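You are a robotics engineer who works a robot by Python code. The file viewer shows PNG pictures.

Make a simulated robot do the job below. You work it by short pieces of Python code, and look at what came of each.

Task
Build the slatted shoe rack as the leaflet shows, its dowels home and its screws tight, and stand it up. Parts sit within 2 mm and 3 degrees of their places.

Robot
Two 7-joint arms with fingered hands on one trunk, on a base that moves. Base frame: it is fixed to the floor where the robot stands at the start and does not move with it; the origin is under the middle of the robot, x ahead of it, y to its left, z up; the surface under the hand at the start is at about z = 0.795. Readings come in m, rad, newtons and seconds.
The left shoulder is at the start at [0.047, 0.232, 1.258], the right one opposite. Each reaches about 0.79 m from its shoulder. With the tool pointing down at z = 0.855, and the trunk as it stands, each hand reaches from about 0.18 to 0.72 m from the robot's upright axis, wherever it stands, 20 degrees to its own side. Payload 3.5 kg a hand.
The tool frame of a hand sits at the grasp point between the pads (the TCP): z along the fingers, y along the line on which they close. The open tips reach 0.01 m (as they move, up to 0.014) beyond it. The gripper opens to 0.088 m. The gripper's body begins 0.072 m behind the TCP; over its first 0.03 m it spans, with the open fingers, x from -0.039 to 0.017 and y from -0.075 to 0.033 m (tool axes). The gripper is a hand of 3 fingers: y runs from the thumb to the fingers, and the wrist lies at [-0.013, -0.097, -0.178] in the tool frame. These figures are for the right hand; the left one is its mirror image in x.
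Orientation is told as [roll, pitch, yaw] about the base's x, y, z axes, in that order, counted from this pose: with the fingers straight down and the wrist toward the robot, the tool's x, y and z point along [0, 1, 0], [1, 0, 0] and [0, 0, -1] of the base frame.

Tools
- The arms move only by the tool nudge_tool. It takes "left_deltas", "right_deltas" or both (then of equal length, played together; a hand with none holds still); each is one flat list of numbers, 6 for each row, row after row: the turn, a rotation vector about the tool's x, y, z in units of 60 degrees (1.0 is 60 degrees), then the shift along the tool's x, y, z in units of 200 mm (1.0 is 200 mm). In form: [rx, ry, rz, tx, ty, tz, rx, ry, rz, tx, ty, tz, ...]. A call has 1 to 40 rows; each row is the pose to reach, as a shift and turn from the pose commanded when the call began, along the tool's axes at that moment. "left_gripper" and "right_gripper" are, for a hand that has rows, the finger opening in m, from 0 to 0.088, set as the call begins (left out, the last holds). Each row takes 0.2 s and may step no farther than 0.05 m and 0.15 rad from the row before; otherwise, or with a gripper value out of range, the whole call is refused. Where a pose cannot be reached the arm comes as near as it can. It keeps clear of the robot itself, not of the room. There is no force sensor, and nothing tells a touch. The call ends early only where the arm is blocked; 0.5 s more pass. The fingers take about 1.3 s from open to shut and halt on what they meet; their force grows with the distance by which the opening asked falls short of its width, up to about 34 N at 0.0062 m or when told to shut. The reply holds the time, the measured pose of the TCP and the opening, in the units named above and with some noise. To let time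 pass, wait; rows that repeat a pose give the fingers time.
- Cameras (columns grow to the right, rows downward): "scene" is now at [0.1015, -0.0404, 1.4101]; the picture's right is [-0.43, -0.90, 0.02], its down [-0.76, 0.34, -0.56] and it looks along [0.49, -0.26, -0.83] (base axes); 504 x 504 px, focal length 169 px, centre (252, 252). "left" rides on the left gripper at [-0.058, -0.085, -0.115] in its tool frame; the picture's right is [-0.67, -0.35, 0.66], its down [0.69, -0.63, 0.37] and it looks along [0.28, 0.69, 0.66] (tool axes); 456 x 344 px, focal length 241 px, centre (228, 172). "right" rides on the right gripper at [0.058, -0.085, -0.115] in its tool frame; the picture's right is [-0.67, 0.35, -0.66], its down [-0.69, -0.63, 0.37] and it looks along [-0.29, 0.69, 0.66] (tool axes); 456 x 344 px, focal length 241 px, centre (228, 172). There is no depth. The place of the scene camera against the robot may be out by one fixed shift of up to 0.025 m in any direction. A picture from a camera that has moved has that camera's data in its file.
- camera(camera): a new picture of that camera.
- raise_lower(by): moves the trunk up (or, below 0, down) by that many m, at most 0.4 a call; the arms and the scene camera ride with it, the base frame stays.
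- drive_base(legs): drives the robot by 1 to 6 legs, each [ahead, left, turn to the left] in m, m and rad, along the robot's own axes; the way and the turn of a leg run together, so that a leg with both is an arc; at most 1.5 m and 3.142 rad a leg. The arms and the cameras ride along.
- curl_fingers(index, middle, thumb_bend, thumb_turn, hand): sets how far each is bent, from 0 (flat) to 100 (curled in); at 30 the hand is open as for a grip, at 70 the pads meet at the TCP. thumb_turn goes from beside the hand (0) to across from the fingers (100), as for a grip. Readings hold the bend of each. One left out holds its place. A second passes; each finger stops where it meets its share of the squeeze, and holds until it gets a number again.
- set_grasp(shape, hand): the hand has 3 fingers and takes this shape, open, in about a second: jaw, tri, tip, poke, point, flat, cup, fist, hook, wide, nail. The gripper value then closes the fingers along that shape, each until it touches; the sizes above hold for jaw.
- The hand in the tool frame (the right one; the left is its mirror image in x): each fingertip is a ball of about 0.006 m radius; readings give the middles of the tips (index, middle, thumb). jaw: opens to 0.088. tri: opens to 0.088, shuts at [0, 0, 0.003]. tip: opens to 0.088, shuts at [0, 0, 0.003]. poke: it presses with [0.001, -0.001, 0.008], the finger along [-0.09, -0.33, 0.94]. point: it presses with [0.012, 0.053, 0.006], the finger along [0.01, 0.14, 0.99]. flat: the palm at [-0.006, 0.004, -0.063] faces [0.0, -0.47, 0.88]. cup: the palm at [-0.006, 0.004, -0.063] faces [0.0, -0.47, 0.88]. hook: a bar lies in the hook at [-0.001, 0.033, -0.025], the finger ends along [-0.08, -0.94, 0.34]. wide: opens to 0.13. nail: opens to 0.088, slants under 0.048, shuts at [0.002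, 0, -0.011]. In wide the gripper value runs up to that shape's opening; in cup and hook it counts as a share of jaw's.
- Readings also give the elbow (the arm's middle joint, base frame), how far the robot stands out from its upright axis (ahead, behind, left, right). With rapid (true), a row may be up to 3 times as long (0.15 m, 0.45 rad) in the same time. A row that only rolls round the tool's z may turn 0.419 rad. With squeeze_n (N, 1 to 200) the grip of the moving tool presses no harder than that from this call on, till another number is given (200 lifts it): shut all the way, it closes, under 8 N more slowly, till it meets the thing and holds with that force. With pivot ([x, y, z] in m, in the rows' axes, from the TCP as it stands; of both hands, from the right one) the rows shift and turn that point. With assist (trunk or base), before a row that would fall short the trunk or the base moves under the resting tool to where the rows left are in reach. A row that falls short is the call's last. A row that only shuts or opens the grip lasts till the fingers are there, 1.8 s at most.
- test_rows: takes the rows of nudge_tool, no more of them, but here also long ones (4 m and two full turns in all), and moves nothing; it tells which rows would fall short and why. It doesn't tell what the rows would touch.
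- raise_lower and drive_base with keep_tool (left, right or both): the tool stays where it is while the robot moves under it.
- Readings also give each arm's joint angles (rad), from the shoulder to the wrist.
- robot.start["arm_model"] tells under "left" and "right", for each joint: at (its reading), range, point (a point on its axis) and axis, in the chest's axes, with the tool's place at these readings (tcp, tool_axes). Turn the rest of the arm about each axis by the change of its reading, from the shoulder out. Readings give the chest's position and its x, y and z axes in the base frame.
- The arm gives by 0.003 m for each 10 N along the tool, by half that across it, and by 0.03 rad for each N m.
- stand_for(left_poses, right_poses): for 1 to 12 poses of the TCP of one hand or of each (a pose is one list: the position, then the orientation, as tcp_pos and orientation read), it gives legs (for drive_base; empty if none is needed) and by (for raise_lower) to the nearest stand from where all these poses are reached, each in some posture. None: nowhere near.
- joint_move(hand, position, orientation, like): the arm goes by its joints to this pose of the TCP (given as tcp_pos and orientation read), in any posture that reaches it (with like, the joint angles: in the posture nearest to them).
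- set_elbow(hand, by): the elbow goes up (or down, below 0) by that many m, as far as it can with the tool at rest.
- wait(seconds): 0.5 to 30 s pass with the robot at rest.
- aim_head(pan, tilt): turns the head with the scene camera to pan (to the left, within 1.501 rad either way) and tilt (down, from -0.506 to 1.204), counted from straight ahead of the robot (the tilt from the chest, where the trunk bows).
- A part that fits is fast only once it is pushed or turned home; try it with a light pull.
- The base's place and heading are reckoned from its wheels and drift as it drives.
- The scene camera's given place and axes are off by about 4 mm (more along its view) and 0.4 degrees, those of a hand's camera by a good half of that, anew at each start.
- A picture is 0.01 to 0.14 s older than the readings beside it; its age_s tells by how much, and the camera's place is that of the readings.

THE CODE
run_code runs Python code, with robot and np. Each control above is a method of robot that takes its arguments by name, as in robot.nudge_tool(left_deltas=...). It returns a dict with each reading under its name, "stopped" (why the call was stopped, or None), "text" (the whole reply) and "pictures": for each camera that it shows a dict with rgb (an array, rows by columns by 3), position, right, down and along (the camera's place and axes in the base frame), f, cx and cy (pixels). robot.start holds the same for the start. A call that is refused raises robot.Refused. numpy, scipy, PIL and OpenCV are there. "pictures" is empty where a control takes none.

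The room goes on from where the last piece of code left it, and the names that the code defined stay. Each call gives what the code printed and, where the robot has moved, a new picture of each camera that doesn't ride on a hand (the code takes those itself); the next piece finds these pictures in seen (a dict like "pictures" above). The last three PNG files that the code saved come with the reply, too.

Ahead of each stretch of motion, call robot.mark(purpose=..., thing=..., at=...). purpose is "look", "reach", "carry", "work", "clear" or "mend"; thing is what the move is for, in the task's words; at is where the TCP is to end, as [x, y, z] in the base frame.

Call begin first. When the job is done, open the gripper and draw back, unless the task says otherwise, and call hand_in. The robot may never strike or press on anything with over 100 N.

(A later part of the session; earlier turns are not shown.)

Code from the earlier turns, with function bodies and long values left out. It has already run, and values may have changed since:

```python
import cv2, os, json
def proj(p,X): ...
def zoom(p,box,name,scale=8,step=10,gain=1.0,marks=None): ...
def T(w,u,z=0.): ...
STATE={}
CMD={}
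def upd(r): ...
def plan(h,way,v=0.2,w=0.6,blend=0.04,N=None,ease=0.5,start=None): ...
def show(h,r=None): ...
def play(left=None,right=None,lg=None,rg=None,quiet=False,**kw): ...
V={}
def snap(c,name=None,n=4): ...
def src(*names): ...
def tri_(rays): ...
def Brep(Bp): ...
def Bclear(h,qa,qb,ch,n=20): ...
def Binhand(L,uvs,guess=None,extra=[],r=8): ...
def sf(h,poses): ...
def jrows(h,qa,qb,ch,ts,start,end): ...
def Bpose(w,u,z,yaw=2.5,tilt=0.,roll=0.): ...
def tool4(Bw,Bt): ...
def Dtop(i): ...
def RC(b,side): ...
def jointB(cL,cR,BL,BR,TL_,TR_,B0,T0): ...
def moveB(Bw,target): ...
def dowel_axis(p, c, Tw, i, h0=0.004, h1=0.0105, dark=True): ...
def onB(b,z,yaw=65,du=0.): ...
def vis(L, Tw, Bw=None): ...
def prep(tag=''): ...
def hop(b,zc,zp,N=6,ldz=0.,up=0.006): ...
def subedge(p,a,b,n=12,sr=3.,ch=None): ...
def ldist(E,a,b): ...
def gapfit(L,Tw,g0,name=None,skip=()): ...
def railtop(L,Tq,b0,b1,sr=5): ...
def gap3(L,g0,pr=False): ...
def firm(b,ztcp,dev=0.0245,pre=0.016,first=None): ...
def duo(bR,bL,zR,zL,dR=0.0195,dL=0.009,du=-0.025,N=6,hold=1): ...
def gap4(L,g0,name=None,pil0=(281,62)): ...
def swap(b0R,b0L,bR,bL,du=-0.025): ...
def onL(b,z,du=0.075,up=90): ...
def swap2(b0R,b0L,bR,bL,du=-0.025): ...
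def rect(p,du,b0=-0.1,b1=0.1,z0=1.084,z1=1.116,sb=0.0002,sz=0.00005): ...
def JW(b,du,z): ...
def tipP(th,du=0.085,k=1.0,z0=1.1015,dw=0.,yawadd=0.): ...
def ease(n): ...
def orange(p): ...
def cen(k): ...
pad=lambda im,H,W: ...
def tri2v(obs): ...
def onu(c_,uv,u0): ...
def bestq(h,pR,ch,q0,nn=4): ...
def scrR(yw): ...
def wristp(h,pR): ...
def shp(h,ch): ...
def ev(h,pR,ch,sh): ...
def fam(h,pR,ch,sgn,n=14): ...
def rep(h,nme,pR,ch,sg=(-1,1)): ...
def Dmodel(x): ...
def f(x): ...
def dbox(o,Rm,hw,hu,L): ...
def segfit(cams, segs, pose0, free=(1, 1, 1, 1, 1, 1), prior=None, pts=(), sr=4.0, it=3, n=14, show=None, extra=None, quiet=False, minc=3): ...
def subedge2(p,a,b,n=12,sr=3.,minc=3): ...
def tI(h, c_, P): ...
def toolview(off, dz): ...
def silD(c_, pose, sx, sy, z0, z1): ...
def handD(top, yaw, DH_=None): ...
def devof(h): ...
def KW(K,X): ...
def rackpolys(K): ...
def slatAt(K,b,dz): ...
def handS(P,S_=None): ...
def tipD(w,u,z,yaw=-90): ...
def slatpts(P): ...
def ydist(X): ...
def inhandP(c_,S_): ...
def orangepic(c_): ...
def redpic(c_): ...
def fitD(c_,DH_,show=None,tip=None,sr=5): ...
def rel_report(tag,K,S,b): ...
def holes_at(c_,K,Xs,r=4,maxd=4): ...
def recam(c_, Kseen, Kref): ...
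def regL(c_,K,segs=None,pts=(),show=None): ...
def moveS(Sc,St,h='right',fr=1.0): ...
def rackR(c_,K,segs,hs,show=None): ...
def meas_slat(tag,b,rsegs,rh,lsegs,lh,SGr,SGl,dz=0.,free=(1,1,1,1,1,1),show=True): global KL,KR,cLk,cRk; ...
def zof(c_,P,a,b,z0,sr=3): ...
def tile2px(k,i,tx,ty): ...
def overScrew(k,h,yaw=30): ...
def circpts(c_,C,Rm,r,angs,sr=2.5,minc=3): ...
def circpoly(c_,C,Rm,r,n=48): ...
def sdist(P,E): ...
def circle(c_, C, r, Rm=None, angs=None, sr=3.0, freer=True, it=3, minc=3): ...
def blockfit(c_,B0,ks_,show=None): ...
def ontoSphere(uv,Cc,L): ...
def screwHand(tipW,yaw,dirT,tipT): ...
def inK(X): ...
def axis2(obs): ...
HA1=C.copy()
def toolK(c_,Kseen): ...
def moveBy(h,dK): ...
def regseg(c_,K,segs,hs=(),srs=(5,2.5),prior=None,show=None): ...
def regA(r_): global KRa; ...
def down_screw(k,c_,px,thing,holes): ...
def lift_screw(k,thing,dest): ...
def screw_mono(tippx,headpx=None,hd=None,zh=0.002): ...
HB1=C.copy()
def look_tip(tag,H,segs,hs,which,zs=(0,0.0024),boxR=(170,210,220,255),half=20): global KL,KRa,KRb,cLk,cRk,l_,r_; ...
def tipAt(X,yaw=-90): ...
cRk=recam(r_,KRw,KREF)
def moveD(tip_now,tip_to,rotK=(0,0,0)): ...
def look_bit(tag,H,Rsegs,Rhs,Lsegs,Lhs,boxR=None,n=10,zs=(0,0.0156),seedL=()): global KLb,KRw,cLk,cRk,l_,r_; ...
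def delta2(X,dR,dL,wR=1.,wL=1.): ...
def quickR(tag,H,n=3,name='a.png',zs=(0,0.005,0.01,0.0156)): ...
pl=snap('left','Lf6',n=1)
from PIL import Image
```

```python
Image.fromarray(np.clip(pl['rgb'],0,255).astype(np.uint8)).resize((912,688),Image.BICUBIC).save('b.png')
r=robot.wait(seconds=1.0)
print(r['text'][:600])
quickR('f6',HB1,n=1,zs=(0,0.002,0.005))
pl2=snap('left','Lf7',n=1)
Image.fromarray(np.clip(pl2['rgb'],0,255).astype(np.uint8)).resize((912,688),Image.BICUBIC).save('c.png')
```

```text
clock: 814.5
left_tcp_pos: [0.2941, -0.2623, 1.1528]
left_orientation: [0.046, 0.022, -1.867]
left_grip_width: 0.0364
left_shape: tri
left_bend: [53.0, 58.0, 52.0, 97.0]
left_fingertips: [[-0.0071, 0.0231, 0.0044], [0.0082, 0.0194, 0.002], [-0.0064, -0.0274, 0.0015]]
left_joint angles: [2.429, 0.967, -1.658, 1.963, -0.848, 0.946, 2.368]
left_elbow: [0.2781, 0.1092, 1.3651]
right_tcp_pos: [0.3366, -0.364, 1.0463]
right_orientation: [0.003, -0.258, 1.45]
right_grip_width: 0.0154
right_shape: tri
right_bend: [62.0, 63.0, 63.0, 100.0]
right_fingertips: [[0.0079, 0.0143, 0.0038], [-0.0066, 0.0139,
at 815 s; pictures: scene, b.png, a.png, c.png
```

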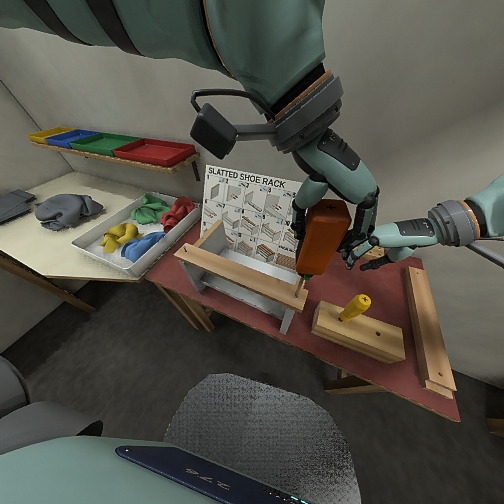

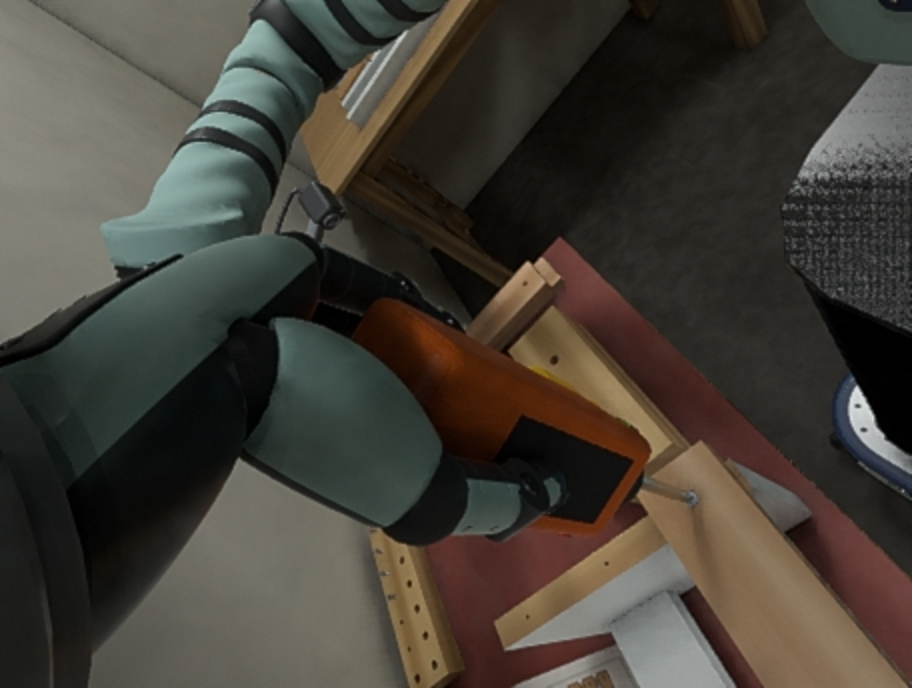

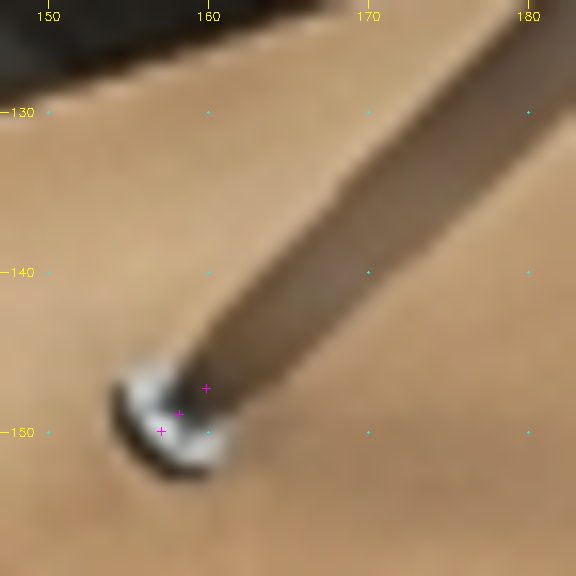

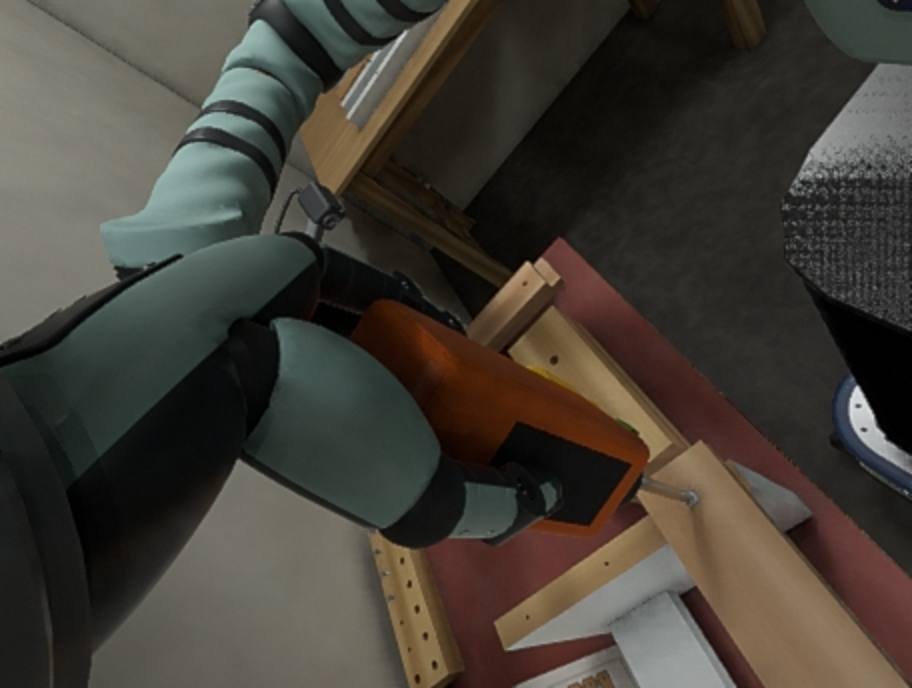

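```python
def savep(p,name,box=None,s=2):
    a=np.clip(p['rgb'],0,255).astype(np.uint8)
    if box: a=a[box[1]:box[3],box[0]:box[2]]
    Image.fromarray(a).resize((a.shape[1]*s,a.shape[0]*s),Image.BICUBIC).save(name)
rr=robot.camera(camera='left')
print(rr['text'][:400])
savep(rr['pictures']['left'],'b.png',(156,130,400,300),4)
quickR('f7',HB1,n=1,zs=(0,0.002,0.005))
rr=robot.camera(camera='left')
print(rr['text'][:400])
savep(rr['pictures']['left'],'c.png',(156,130,400,300),4)
```

```text
taken
taken
at 815 s; pictures: b.png, a.png, c.png
```

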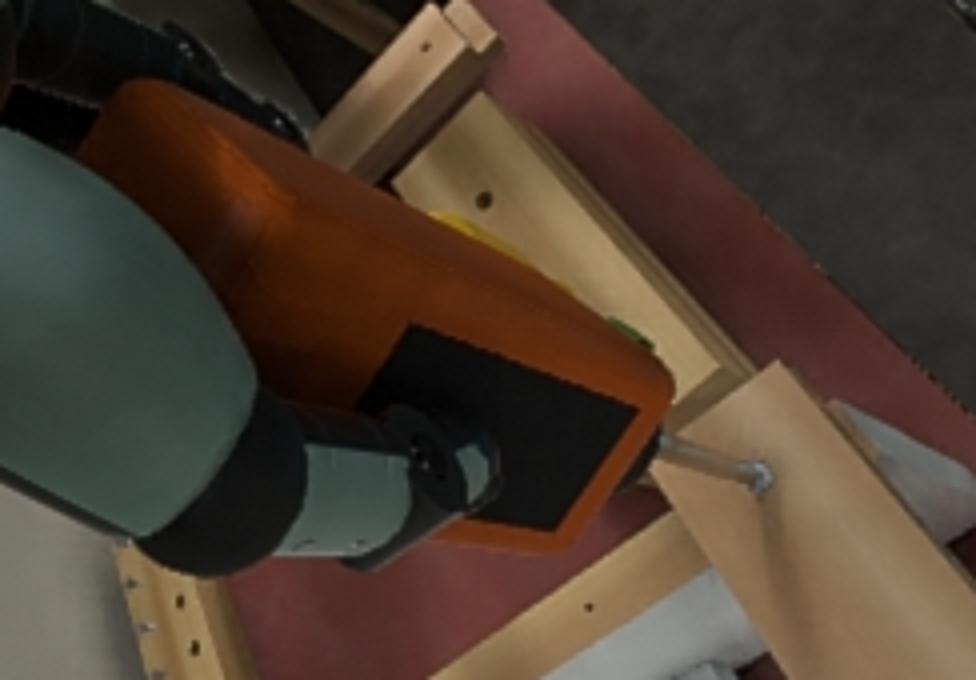

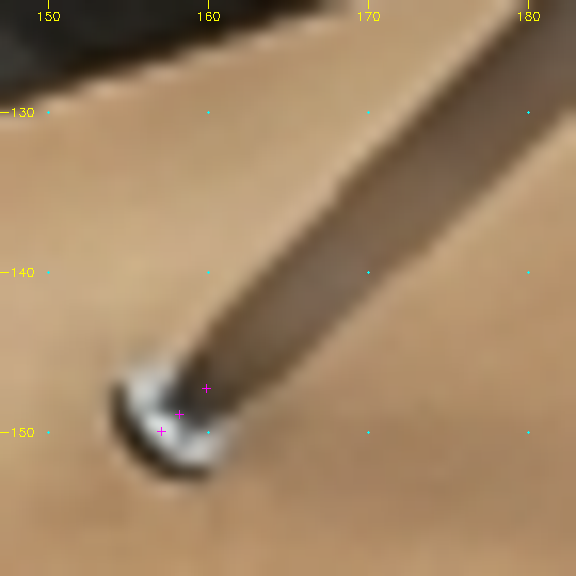

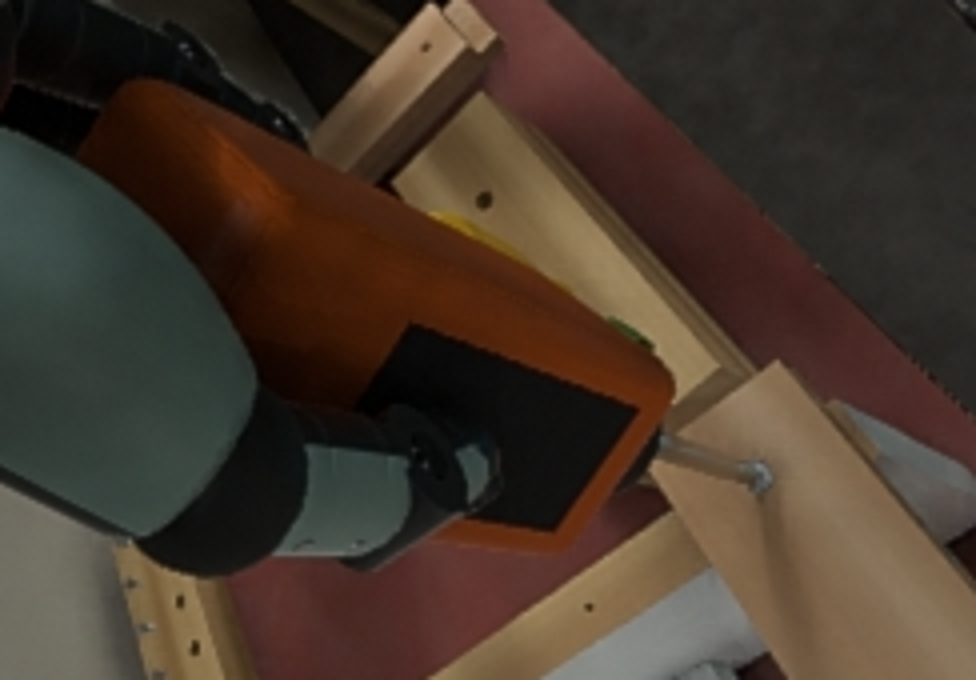

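```python
import types
ks=list(V.keys()); print(ks[-40:])
rk=[k for k in ks[-40:] if V[k]['cam']=='right'][-12:]
print(rk)
uR=proj(cRk,HB1).astype(int)
ims=[]
for k in rk:
    im=zoom(V[k],(uR[0]-8,uR[1]-16,uR[0]+16,uR[1]+8),None,scale=12,gain=1.2,step=100)
    cv2.putText(im,k,(5,15),0,0.5,(255,255,0),1); ims.append(im)
while len(ims)%4: ims.append(ims[0]*0)
Image.fromarray(np.vstack([np.hstack(ims[i:i+4]) for i in range(0,len(ims),4)])).save('a.png')
```

```text
['R95', 'R96', 'R97', 'S97', 'R98', 'L98', 'R99', 'L99', 'R100', 'L100', 'R101', 'L101', 'R102', 'down_s2', 'up_s2', 'R103', 'L103', 'R104', 'L104', 'R105', 'L105', 'R106', 'L106', 'R107', 'L107', 'R108', 'L108', 'R109', 'L109', 'R110', 'R110b', 'R110c', 'R111', 'Rf3', 'Rf4', 'Rf5', 'Lf6', 'Rf6', 'Lf7', 'Rf7']
['R107', 'R108', 'R109', 'R110', 'R110b', 'R110c', 'R111', 'Rf3', 'Rf4', 'Rf5', 'Rf6', 'Rf7']
at 815 s; pictures: a.png
```

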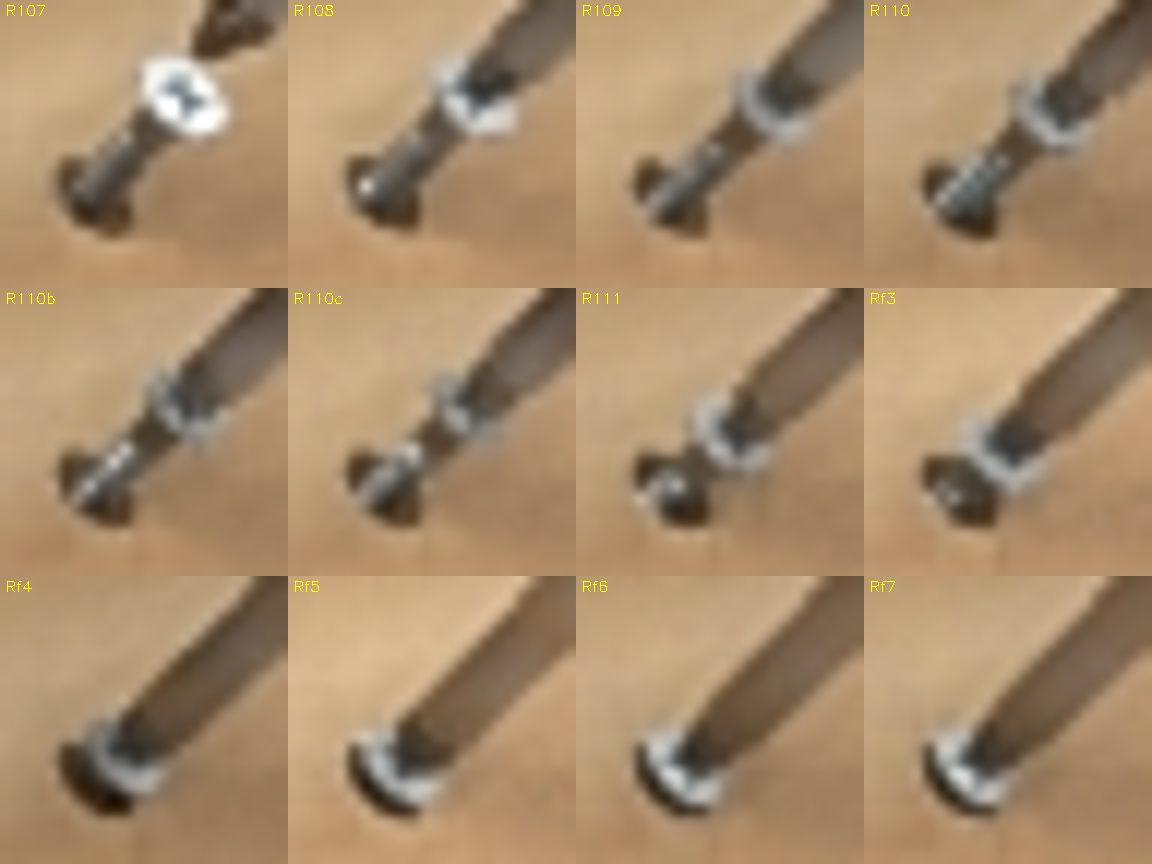

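```python
from scipy.optimize import least_squares
from scipy.ndimage import gaussian_filter
def rays_patch(cam,u0,v0,W,Hh,ss=6):
    us=u0+(np.arange(W*ss)+0.5)/ss; vs=v0+(np.arange(Hh*ss)+0.5)/ss
    U,Vv=np.meshgrid(us,vs)
    return U,Vv
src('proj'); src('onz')
print(cRk.keys(), cRk['position'], HB1, np.linalg.norm(cRk['position']-HB1))
```

```text
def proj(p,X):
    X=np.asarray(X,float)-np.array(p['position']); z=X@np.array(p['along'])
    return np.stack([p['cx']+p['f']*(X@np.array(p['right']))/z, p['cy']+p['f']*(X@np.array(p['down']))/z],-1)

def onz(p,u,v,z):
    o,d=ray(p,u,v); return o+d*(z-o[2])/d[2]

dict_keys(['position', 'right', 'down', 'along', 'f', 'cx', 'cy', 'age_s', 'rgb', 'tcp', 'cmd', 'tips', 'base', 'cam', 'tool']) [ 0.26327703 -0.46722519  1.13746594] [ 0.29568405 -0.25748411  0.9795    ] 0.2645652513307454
at 815 s; pictures: none, as the robot has not moved
```

```python
def headfit(cam,rgb,H,h0,bit=True,fix=None,half=7,ss=6,ret=False,shank=True):
    uc=proj(cam,H+[0,0,h0/2]); ext=int(np.ceil(np.abs(proj(cam,H+[0,0,h0])-proj(cam,H)).max()/2))+half
    u0,v0=int(uc[0])-ext,int(uc[1])-ext; W=2*ext+1
    U,Vv=rays_patch(cam,u0,v0,W,W,ss)
    o=np.array(cam['position']); D=(np.array(cam['along'])[None,None]+((U-cam['cx'])/cam['f'])[...,None]*np.array(cam['right'])+((Vv-cam['cy'])/cam['f'])[...,None]*np.array(cam['down']))
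    img=np.asarray(rgb,float)[v0:v0+W,u0:u0+W]
    def hit(z): t=(z-o[2])/D[...,2]; return o[:2]+D[...,:2]*t[...,None]
    sm=lambda d:np.clip(0.5-d/0.0002,0,1)
    def dn(a,s): return gaussian_filter(a,s*ss).reshape(W,ss,W,ss).mean((1,3))
    names=['dx','dy','rc','h','rh','s','ex','ey']
    p0=dict(dx=0,dy=0,rc=4.2,h=h0*1e3,rh=4.0,s=0.55,ex=0,ey=0); fix=dict(fix or {}); p0.update(fix)
    free=[n for n in names if n not in fix]
    def axdist(c,z0,z1):
        # distance between ray and vertical segment
        d2=D[...,:2]; t=((c-o[:2])*d2).sum(-1)/(d2*d2).sum(-1); z=o[2]+D[...,2]*t
        zc=np.clip(z,z0,z1); t=(zc-o[2])/D[...,2]
        return np.linalg.norm(o[:2]+d2*t[...,None]-c,axis=-1)
    def layers(p):
        c=H[:2]+np.array([p['dx'],p['dy']])*1e-3; ch=c+np.array([p['ex'],p['ey']])*1e-3; zh=H[2]+p['h']*1e-3
        dark=sm(np.linalg.norm(hit(H[2])-c,axis=-1)-p['rc']*1e-3)
        head=sm(np.linalg.norm(hit(zh)-ch,axis=-1)-p['rh']*1e-3)
        sh=sm(axdist(ch,H[2]-0.002,zh)-0.002) if shank else head*0
        b=sm(axdist(ch,zh+0.002,zh+0.05)-0.0028) if bit else head*0
        cr=sm(np.linalg.norm(hit(zh)-ch,axis=-1)-0.0017)
        Ls=[dark,sh,head,cr,b]; vis=[]; rem=np.ones_like(dark)
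        for L in Ls[::-1]: vis.append(L*rem); rem=rem*(1-L)
        yy,xx=np.mgrid[0:W,0:W]/W-0.5
        bg=dn(rem,p['s']); cols=[dn(v,p['s']) for v in vis]+[bg,bg*xx,bg*yy]
        return np.stack([c_.ravel() for c_ in cols],1)
    def res(x):
        p=dict(p0); p.update(zip(free,x)); A=layers(p); y=img.reshape(-1,3)
        co=np.linalg.solve(A.T@A+1e-3*np.eye(A.shape[1]),A.T@y); res.m=(A@co).reshape(W,W,3); res.co=co
        return (A@co-y).ravel()
    s=least_squares(res,[p0[n] for n in free],diff_step=None,x_scale=1.0,jac='3-point',loss='soft_l1',f_scale=8)
    p=dict(p0); p.update(zip(free,s.x)); res(s.x)
    out={k:round(float(v),2) for k,v in p.items()}; out['rms']=round(float(np.sqrt(np.mean(s.fun**2))),1)
    return (out,img,res.m) if ret else out
tiles=[]
for k,h0,b in [('R107',0.0156,False),('R111',0.008,True),('Rf3',0.005,True),('Rf4',0.003,True),('Rf5',0.0015,True),('Rf6',0.001,True),('Rf7',0.001,True)]:
    out,img,m=headfit(cRk,V[k]['rgb'],HB1,h0,bit=b,fix=dict(ex=0,ey=0),ret=True); print(k,out)
    tiles.append(np.vstack([cv2.resize(np.clip(x,0,255).astype(np.uint8),(160,160),interpolation=cv2.INTER_CUBIC) for x in (img,m)]))
Image.fromarray(np.hstack(tiles)).save('a.png')
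```

```text
R107 {'dx': -0.99, 'dy': 0.5, 'rc': 3.8, 'h': 14.27, 'rh': 4.39, 's': 0.4, 'ex': 0.0, 'ey': 0.0, 'rms': 16.8}
R111 {'dx': 0.13, 'dy': 0.29, 'rc': 4.08, 'h': 8.73, 'rh': 4.39, 's': 0.21, 'ex': 0.0, 'ey': 0.0, 'rms': 10.5}
Rf3 {'dx': 0.11, 'dy': 0.24, 'rc': 4.04, 'h': 6.29, 'rh': 4.35, 's': 0.23, 'ex': 0.0, 'ey': 0.0, 'rms': 9.5}
Rf4 {'dx': 0.23, 'dy': 0.27, 'rc': 3.98, 'h': 4.19, 'rh': 4.74, 's': 0.26, 'ex': 0.0, 'ey': 0.0, 'rms': 7.8}
Rf5 {'dx': 0.22, 'dy': 0.34, 'rc': 4.0, 'h': 2.34, 'rh': 4.42, 's': 0.29, 'ex': 0.0, 'ey': 0.0, 'rms': 8.7}
Rf6 {'dx': 0.24, 'dy': 0.45, 'rc': 4.14, 'h': 1.6, 'rh': 3.98, 's': 0.33, 'ex': 0.0, 'ey': 0.0, 'rms': 9.5}
Rf7 {'dx': 0.25, 'dy': 0.51, 'rc': 4.12, 'h': 1.45, 'rh': 3.91, 's': 0.32, 'ex': 0.0, 'ey': 0.0, 'rms': 9.6}
at 815 s; pictures: a.png
```

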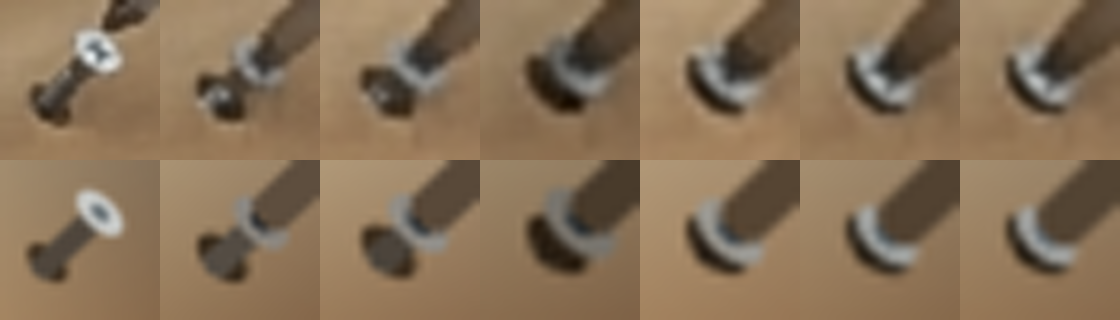

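```python
ims=[]
for k in ['R101','R102','R103','L101','L102','L103','L104','L105','R104','R105','L106','R106']:
    p=V[k]
    best=None
    for H in (HB1,HA1):
        u=proj(p,H+[0,0,0.008]); d=np.linalg.norm(np.array(p['position'])-H); z=(H-np.array(p['position']))@np.array(p['along'])
        if z>0 and 20<u[0]<436 and 20<u[1]<324 and (best is None or d<best[0]): best=(d,u)
    if best is None: ims.append(np.zeros((280,280,3),np.uint8)); continue
    u=best[1].astype(int)
    im=zoom(p,(u[0]-20,u[1]-20,u[0]+20,u[1]+20),None,scale=7,gain=1.2,step=1000)
    cv2.putText(im,k+' %.2f'%best[0],(5,15),0,0.5,(255,255,0),1); ims.append(im)
Image.fromarray(np.vstack([np.hstack(ims[i:i+4]) for i in range(0,len(ims),4)])).save('a.png')
ims=[]
for k in ['up_s1','up_s2','down_s2']:
    if k in V:
        im=zoom(V[k],(190,190,260,260),None,scale=6,gain=1.3,step=1000); cv2.putText(im,k,(5,15),0,0.5,(255,255,0),1); ims.append(im)
Image.fromarray(np.hstack(ims)).save('b.png')
```

```text
Traceback (most recent call last):
  File "code510", line 3, in <module>
    p=V[k]
      ~^^^
KeyError: 'L102'
at 815 s; pictures: none, as the robot has not moved
```

```python
ims=[]
for k in ['R99','L99','R101','R103','L101','L103','L104','L105','R104','R105','L106','R106']:
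    p=V[k]
    best=None
    for H in (HB1,HA1):
        u=proj(p,H+[0,0,0.008]); d=np.linalg.norm(np.array(p['position'])-H); z=(H-np.array(p['position']))@np.array(p['along'])
        if z>0 and 20<u[0]<436 and 20<u[1]<324 and (best is None or d<best[0]): best=(d,u)
    if best is None: ims.append(np.zeros((280,280,3),np.uint8)); continue
    u=best[1].astype(int)
    im=zoom(p,(u[0]-20,u[1]-20,u[0]+20,u[1]+20),None,scale=7,gain=1.2,step=1000)
    cv2.putText(im,k+' %.2f'%best[0],(5,15),0,0.5,(255,255,0),1); ims.append(im)
Image.fromarray(np.vstack([np.hstack(ims[i:i+4]) for i in range(0,len(ims),4)])).save('a.png')
ims=[]
for k in ['up_s1','up_s2','down_s2']:
    if k in V:
        im=zoom(V[k],(190,190,260,260),None,scale=6,gain=1.3,step=1000); cv2.putText(im,k,(5,15),0,0.5,(255,255,0),1); ims.append(im)
Image.fromarray(np.hstack(ims)).save('b.png')
```

```text
at 815 s; pictures: a.png, b.png
```

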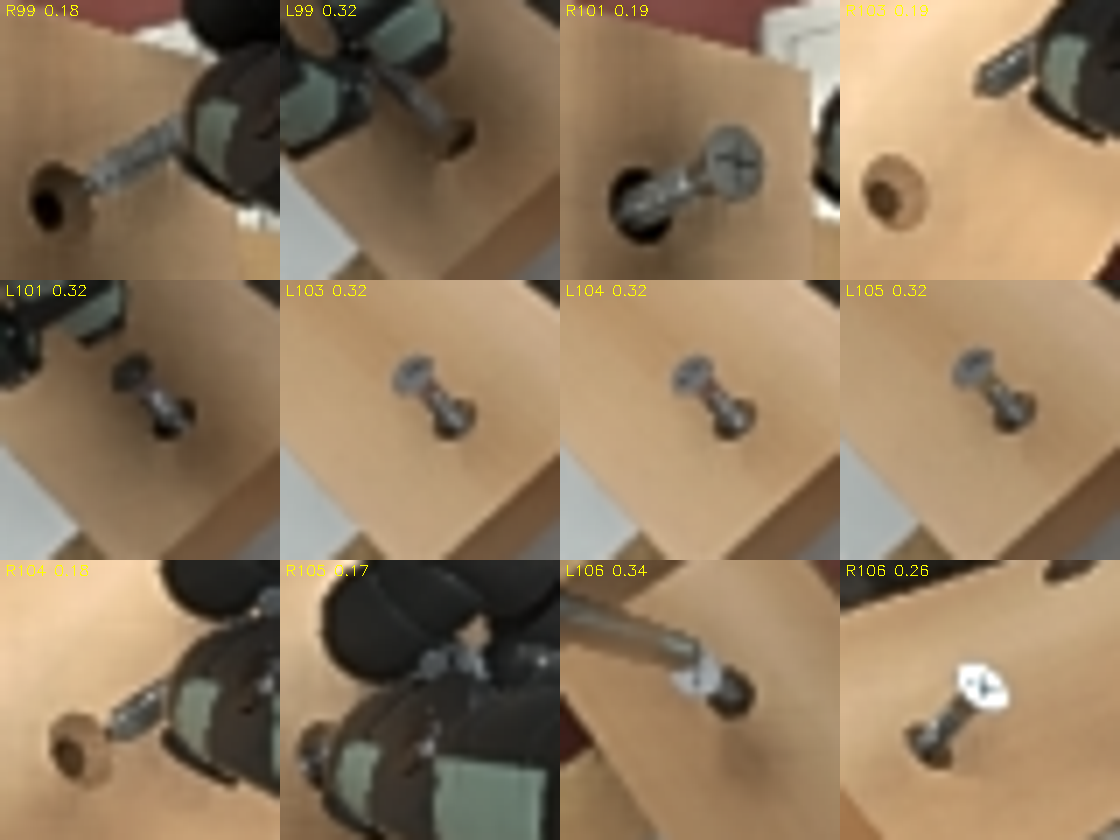

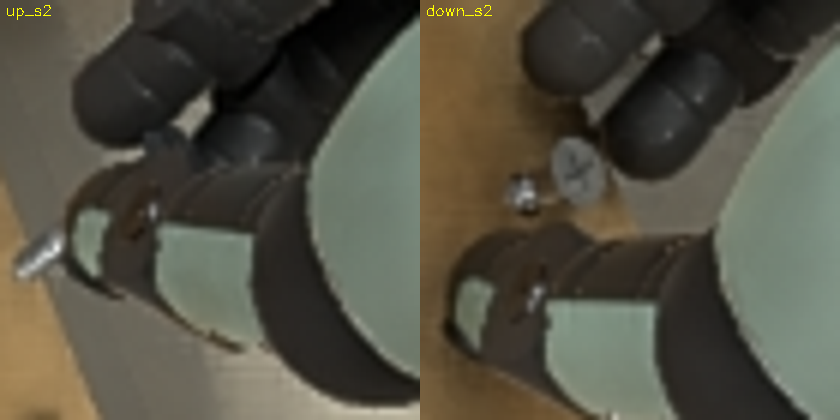

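```python
upd(r); show('left') if 'show' in globals() else None
print(r['text'])
for k in ['L106','L107','L108','L109','Lf6']:
    p=V[k]; dv=p['tcp'][0]-p['cmd'][0]
    from scipy.spatial.transform import Rotation as Rot_
    print(k,np.round(dv*1e3,1),np.round(np.degrees(Rot_.from_matrix(p['tcp'][1]@p['cmd'][1].T).as_rotvec()),2),p['tips'].round(4).tolist())
```

```text
left t=814.5 T [ 0.3579 -0.1649  1.1528] rpy [  2.6   1.3 -90. ] dev mm [-1.7  0.7  6.5] deg [-0.11 -0.16  0.44] grip 0.0364 elb [0.23 0.19 1.37] q [ 2.43  0.97 -1.66  1.96 -0.85  0.95  2.37] 
clock: 814.5
left_tcp_pos: [0.2941, -0.2623, 1.1528]
left_orientation: [0.046, 0.022, -1.867]
left_grip_width: 0.0364
left_shape: tri
left_bend: [53.0, 58.0, 52.0, 97.0]
left_fingertips: [[-0.0071, 0.0231, 0.0044], [0.0082, 0.0194, 0.002], [-0.0064, -0.0274, 0.0015]]
left_joint angles: [2.429, 0.967, -1.658, 1.963, -0.848, 0.946, 2.368]
left_elbow: [0.2781, 0.1092, 1.3651]
right_tcp_pos: [0.3366, -0.364, 1.0463]
right_orientation: [0.003, -0.258, 1.45]
right_grip_width: 0.0154
right_shape: tri
right_bend: [62.0, 63.0, 63.0, 100.0]
right_fingertips: [[0.0079, 0.0143, 0.0038], [-0.0066, 0.0139, 0.003], [0.0, -0.0137, 0.002]]
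right_joint angles: [1.173, 1.379, -0.768, 2.122, 2.52, -1.129, -0.386]
right_elbow: [0.1308, -0.7043, 1.153]
trunk travel left (down, up): [-0.215, 0.24]
robot x, y, heading: [-0.0372, -0.1824, -0.133]
stands out: [0.464, 0.263, 0.393, 0.561]
chest position: [-0.0185, -0.1869, 1.1376]
chest axes: [[0.98, -0.1262, -0.1539], [0.1278, 0.9918, 0.0007], [0.1525, -0.0204, 0.9881]]
head pan, tilt: [0.25, 0.698]
L106 [0.4 0.2 0.7] [-0.05  0.03  0.25] [[-0.0071, 0.0219, 0.003], [0.0076, 0.0241, 0.0026], [0.0008, -0.0269, 0.0026]]
L107 [-0.3  0.2 -0.1] [-0.07  0.16  0.1 ] [[-0.0071, 0.0219, 0.003], [0.0071, 0.0218, 0.0025], [0.0008, -0.0269, 0.0026]]
L108 [-1.2  0.5  1.7] [-0.34  0.24  0.1 ] [[-0.0071, 0.0219, 0.003], [0.0071, 0.0218, 0.0025], [0.0005, -0.0273, 0.0031]]
L109 [-0.4  1.8  2.2] [-0.23  0.21  0.22] [[-0.0071, 0.0219, 0.003], [0.0071, 0.0218, 0.0025], [0.0007, -0.0276, 0.0027]]
Lf6 [-1.8  0.3  8.1] [-0.15 -0.12  0.55] [[-0.0071, 0.0231, 0.0044], [0.0082, 0.0194, 0.002], [-0.0086, -0.0254, 0.0026]]
at 815 s; pictures: none, as the robot has not moved
```

```python
p0_=CMD['left']
r=play(left=plan('left',[moveBy('left',[0,0,0.0055])],N=2,ease=0.))
print(STATE['left_fingertips'])
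r=play(left=plan('left',[moveBy('left',[0,0,-0.0075])],N=3,ease=0.))
print(STATE['left_fingertips'])
quickR('f8',HB1,n=1,zs=(0,0.002,0.005))
print(headfit(cRk,V['Rf8']['rgb'],HB1,0.001,fix=dict(ex=0,ey=0)))
rr=robot.camera(camera='left'); savep(rr['pictures']['left'],'c.png',(156,130,400,300),4)
```

```text
left t=815.7 T [ 0.3579 -0.1653  1.1546] rpy [  2.5   1.3 -90.1] dev mm [-1.8  0.2  2.8] deg [-0.05 -0.04  0.27] grip 0.0362 elb [0.23 0.19 1.37] q [ 2.43  0.96 -1.66  1.96 -0.85  0.95  2.37] 
[[-0.0071, 0.0231, 0.0044], [0.0074, 0.0216, 0.0025], [-0.0059, -0.0276, 0.0022]]
left t=816.7 T [ 0.3578 -0.166   1.1518] rpy [  2.6   1.3 -89.9] dev mm [-1.9 -0.4  7.5] deg [-0.11 -0.16  0.55] grip 0.0364 elb [0.23 0.19 1.37] q [ 2.43  0.97 -1.66  1.97 -0.85  0.94  2.37] 
[[-0.0071, 0.0231, 0.0044], [0.0078, 0.018, 0.001], [-0.0102, -0.0269, 0.0019]]
{'dx': 0.37, 'dy': 0.17, 'rc': 4.21, 'h': 1.8, 'rh': 3.93, 's': 0.18, 'ex': 0.0, 'ey': 0.0, 'rms': 8.7}
at 818 s; pictures: scene, a.png, c.png
```

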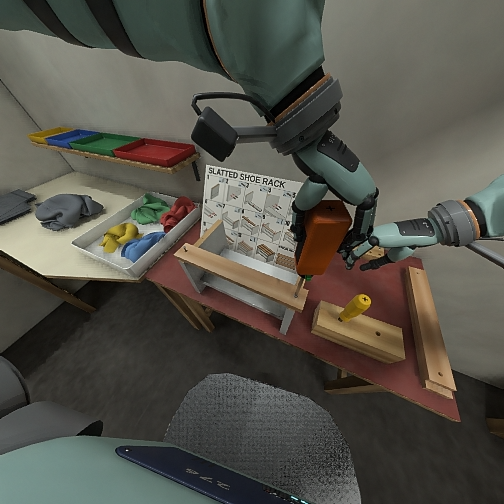

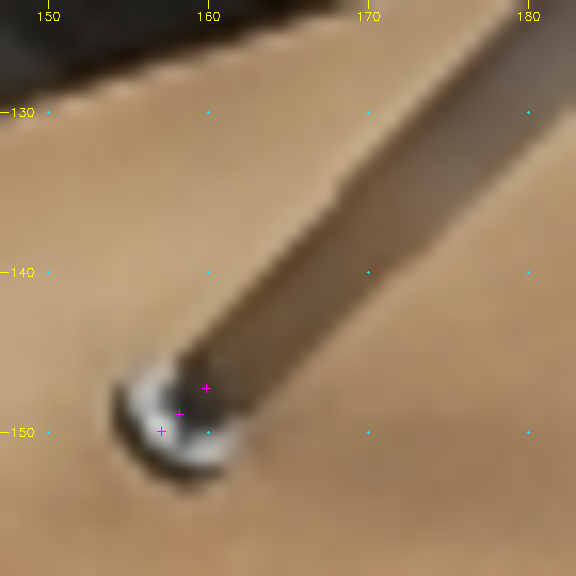

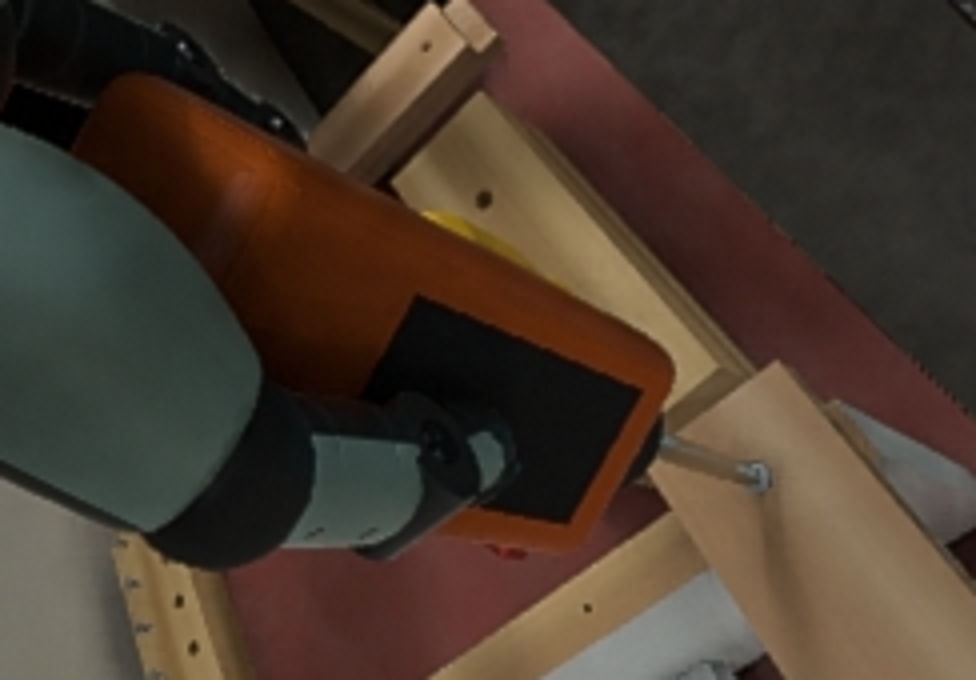

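```python
rr=robot.camera(camera='left'); print({k:v for k,v in rr.items() if k not in('pictures','text')})
savep(rr['pictures']['left'],'b.png',(156,130,400,300),4)
r=robot.wait(seconds=0.5); upd(r); show('left'); print(STATE['left_fingertips'])
quickR('f9',HB1,n=1,zs=(0,0.002,0.005))
print(headfit(cRk,V['Rf9']['rgb'],HB1,0.001,fix=dict(ex=0,ey=0)))
rr=robot.camera(camera='left'); savep(rr['pictures']['left'],'c.png',(156,130,400,300),4)
```

```text
{'stopped': None, 'taken': ''}
left t=818.3 T [ 0.3581 -0.1651  1.1521] rpy [  2.6   1.3 -89.9] dev mm [-1.6  0.4  7.8] deg [-0.11 -0.16  0.55] grip 0.0363 elb [0.23 0.18 1.36] q [ 2.43  0.96 -1.66  1.97 -0.85  0.94  2.37] 
[[-0.0078, 0.025, 0.0048], [0.0081, 0.0198, 0.0034], [-0.0074, -0.0268, 0.0019]]
{'dx': 0.15, 'dy': 0.34, 'rc': 4.11, 'h': 1.54, 'rh': 3.97, 's': 0.23, 'ex': 0.0, 'ey': 0.0, 'rms': 8.1}
at 819 s; pictures: scene, b.png, a.png, c.png
```

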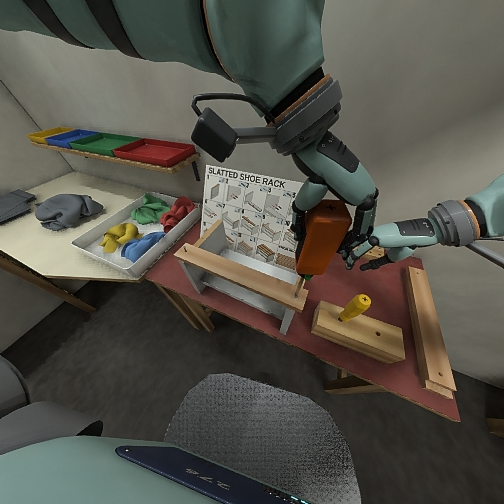

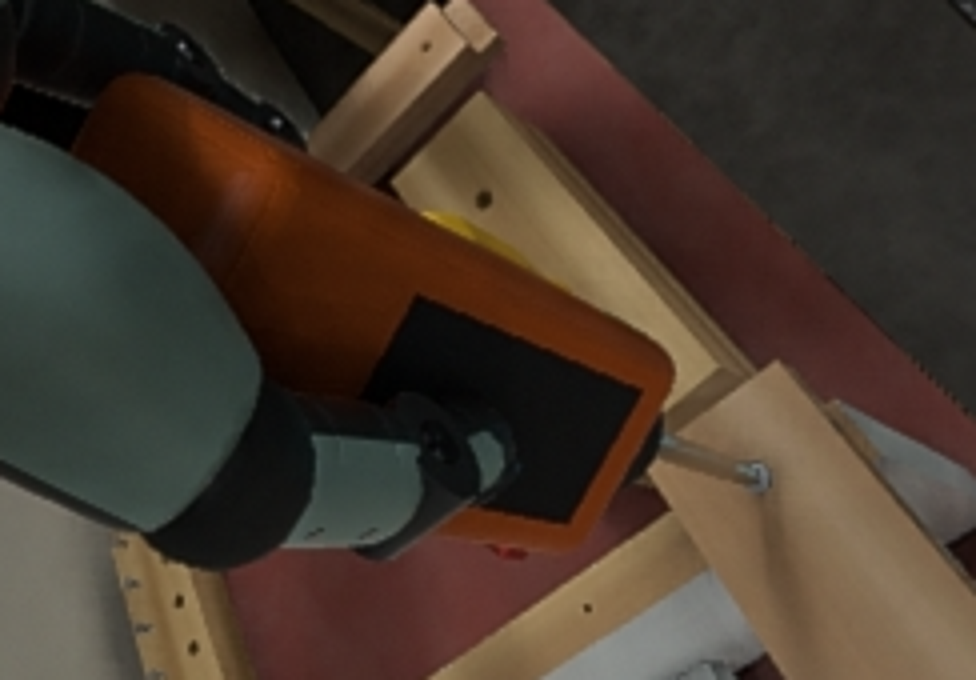

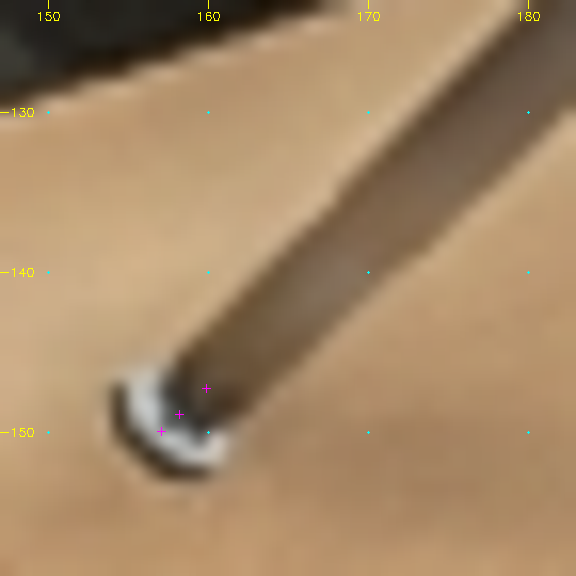

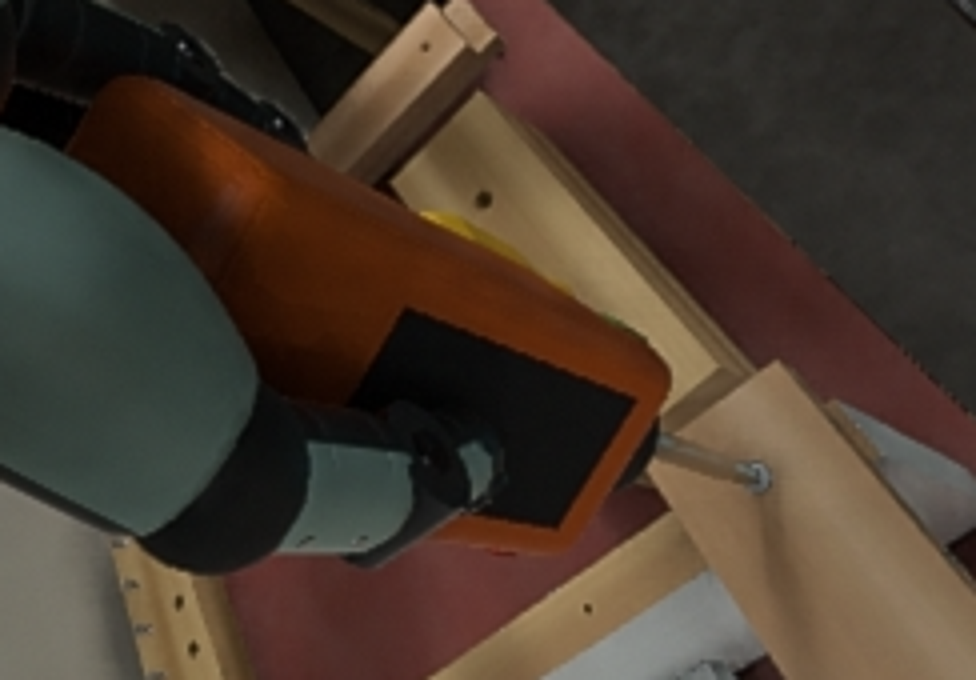

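```python
def rect_leaf(p,W=1260,Hh=900):
    a=np.linspace(0,1,W); b=np.linspace(0,1,Hh); A_,B_=np.meshgrid(a,b)
    P00=T(0.68,0.29,1.06); P10=T(0.68,-0.17,1.06); P01=T(0.53,0.29,0.7955)
    X=P00+A_[...,None]*(P10-P00)+B_[...,None]*(P01-P00)
    uv=proj(p,X); z=(X-np.array(p['position']))@np.array(p['along'])
    uv[z<=0]=-10
    return cv2.remap(np.clip(np.asarray(p['rgb']),0,255).astype(np.uint8),(uv[...,0]-0.5).astype(np.float32),(uv[...,1]-0.5).astype(np.float32),cv2.INTER_CUBIC)
cands=[]
for k,p in V.items():
    if 'position' not in p: continue
    X=T(0.58,0.06,0.885); z=(X-np.array(p['position']))@np.array(p['along'])
    if z<=0.02: continue
    u=proj(p,X); Hh,W=np.asarray(p['rgb']).shape[:2]
    if 30<u[0]<W-30 and 30<u[1]<Hh-30:
        u2=proj(p,T(0.58,0.05,0.885)); u3=proj(p,T(0.585,0.06,0.8937))
        d1,d2=u2-u,u3-u; cands.append((abs(d1[0]*d2[1]-d1[1]*d2[0])**0.5,k))
cands.sort(reverse=True); print([(round(a,1),k) for a,k in cands[:30]])
ims=[]
for a,k in cands[:20]:
    im=rect_leaf(V[k],315,225); cv2.putText(im,k,(5,15),0,0.5,(255,255,0),1); ims.append(im)
Image.fromarray(np.vstack([np.hstack(ims[i:i+4]) for i in range(0,20,4)])).save('a.png')
```

```text
[(np.float64(15.6), 'R40'), (np.float64(15.6), 'R39'), (np.float64(15.6), 'R38'), (np.float64(15.6), 'R37'), (np.float64(15.6), 'R36'), (np.float64(14.0), 'R46'), (np.float64(13.9), 'R45'), (np.float64(12.8), 'R47'), (np.float64(12.8), 'R48'), (np.float64(12.5), 'R44'), (np.float64(11.8), 'R49'), (np.float64(8.4), 'R54'), (np.float64(8.0), 'R55'), (np.float64(8.0), 'R53'), (np.float64(8.0), 'L27'), (np.float64(8.0), 'L26'), (np.float64(7.7), 'L8'), (np.float64(7.6), 'L11'), (np.float64(7.5), 'R89'), (np.float64(7.5), 'R88'), (np.float64(7.4), 'R87'), (np.float64(7.3), 'L9'), (np.float64(7.1), 'R86'),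 (np.float64(6.9), 'L10'), (np.float64(6.8), 'L12'), (np.float64(6.5), 'L42'), (np.float64(6.5), 'L43'), (np.float64(6.4), 'L0'), (np.float64(5.9), 'L23'), (np.float64(5.9), 'L24')]
at 819 s; pictures: a.png
```

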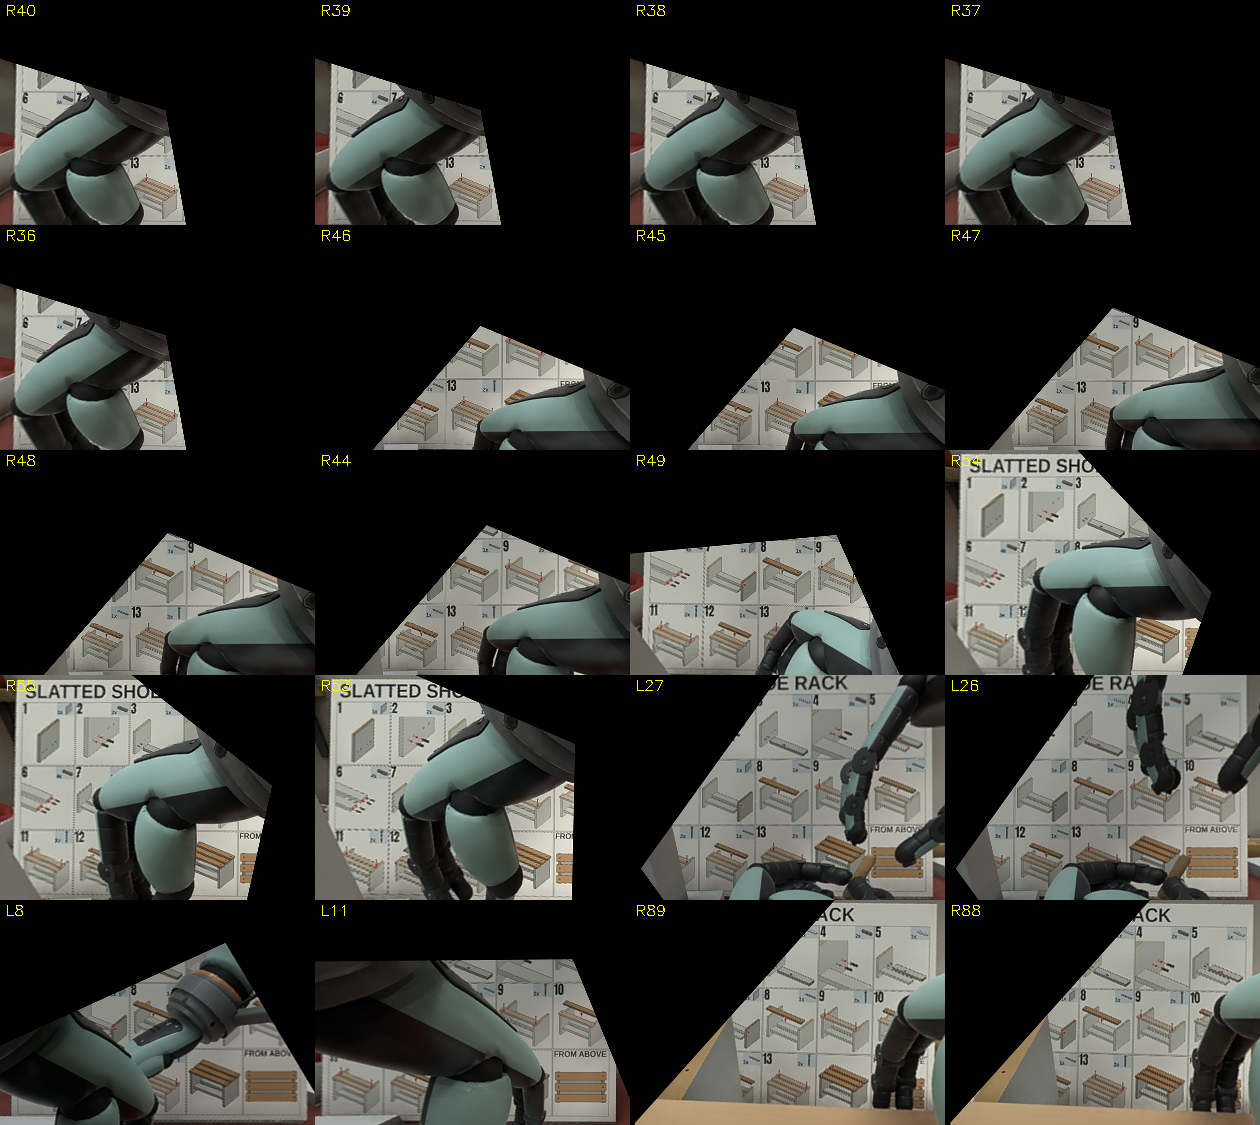

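```python
Image.fromarray(rect_leaf(V['R47'])[300:900,300:1260]).save('a.png')
Image.fromarray(np.clip(rect_leaf(V['L26'])*1.4,0,255).astype(np.uint8)).save('b.png')
Image.fromarray(rect_leaf(V['R89'])).save('c.png')
```

```text
at 819 s; pictures: a.png, b.png, c.png
```

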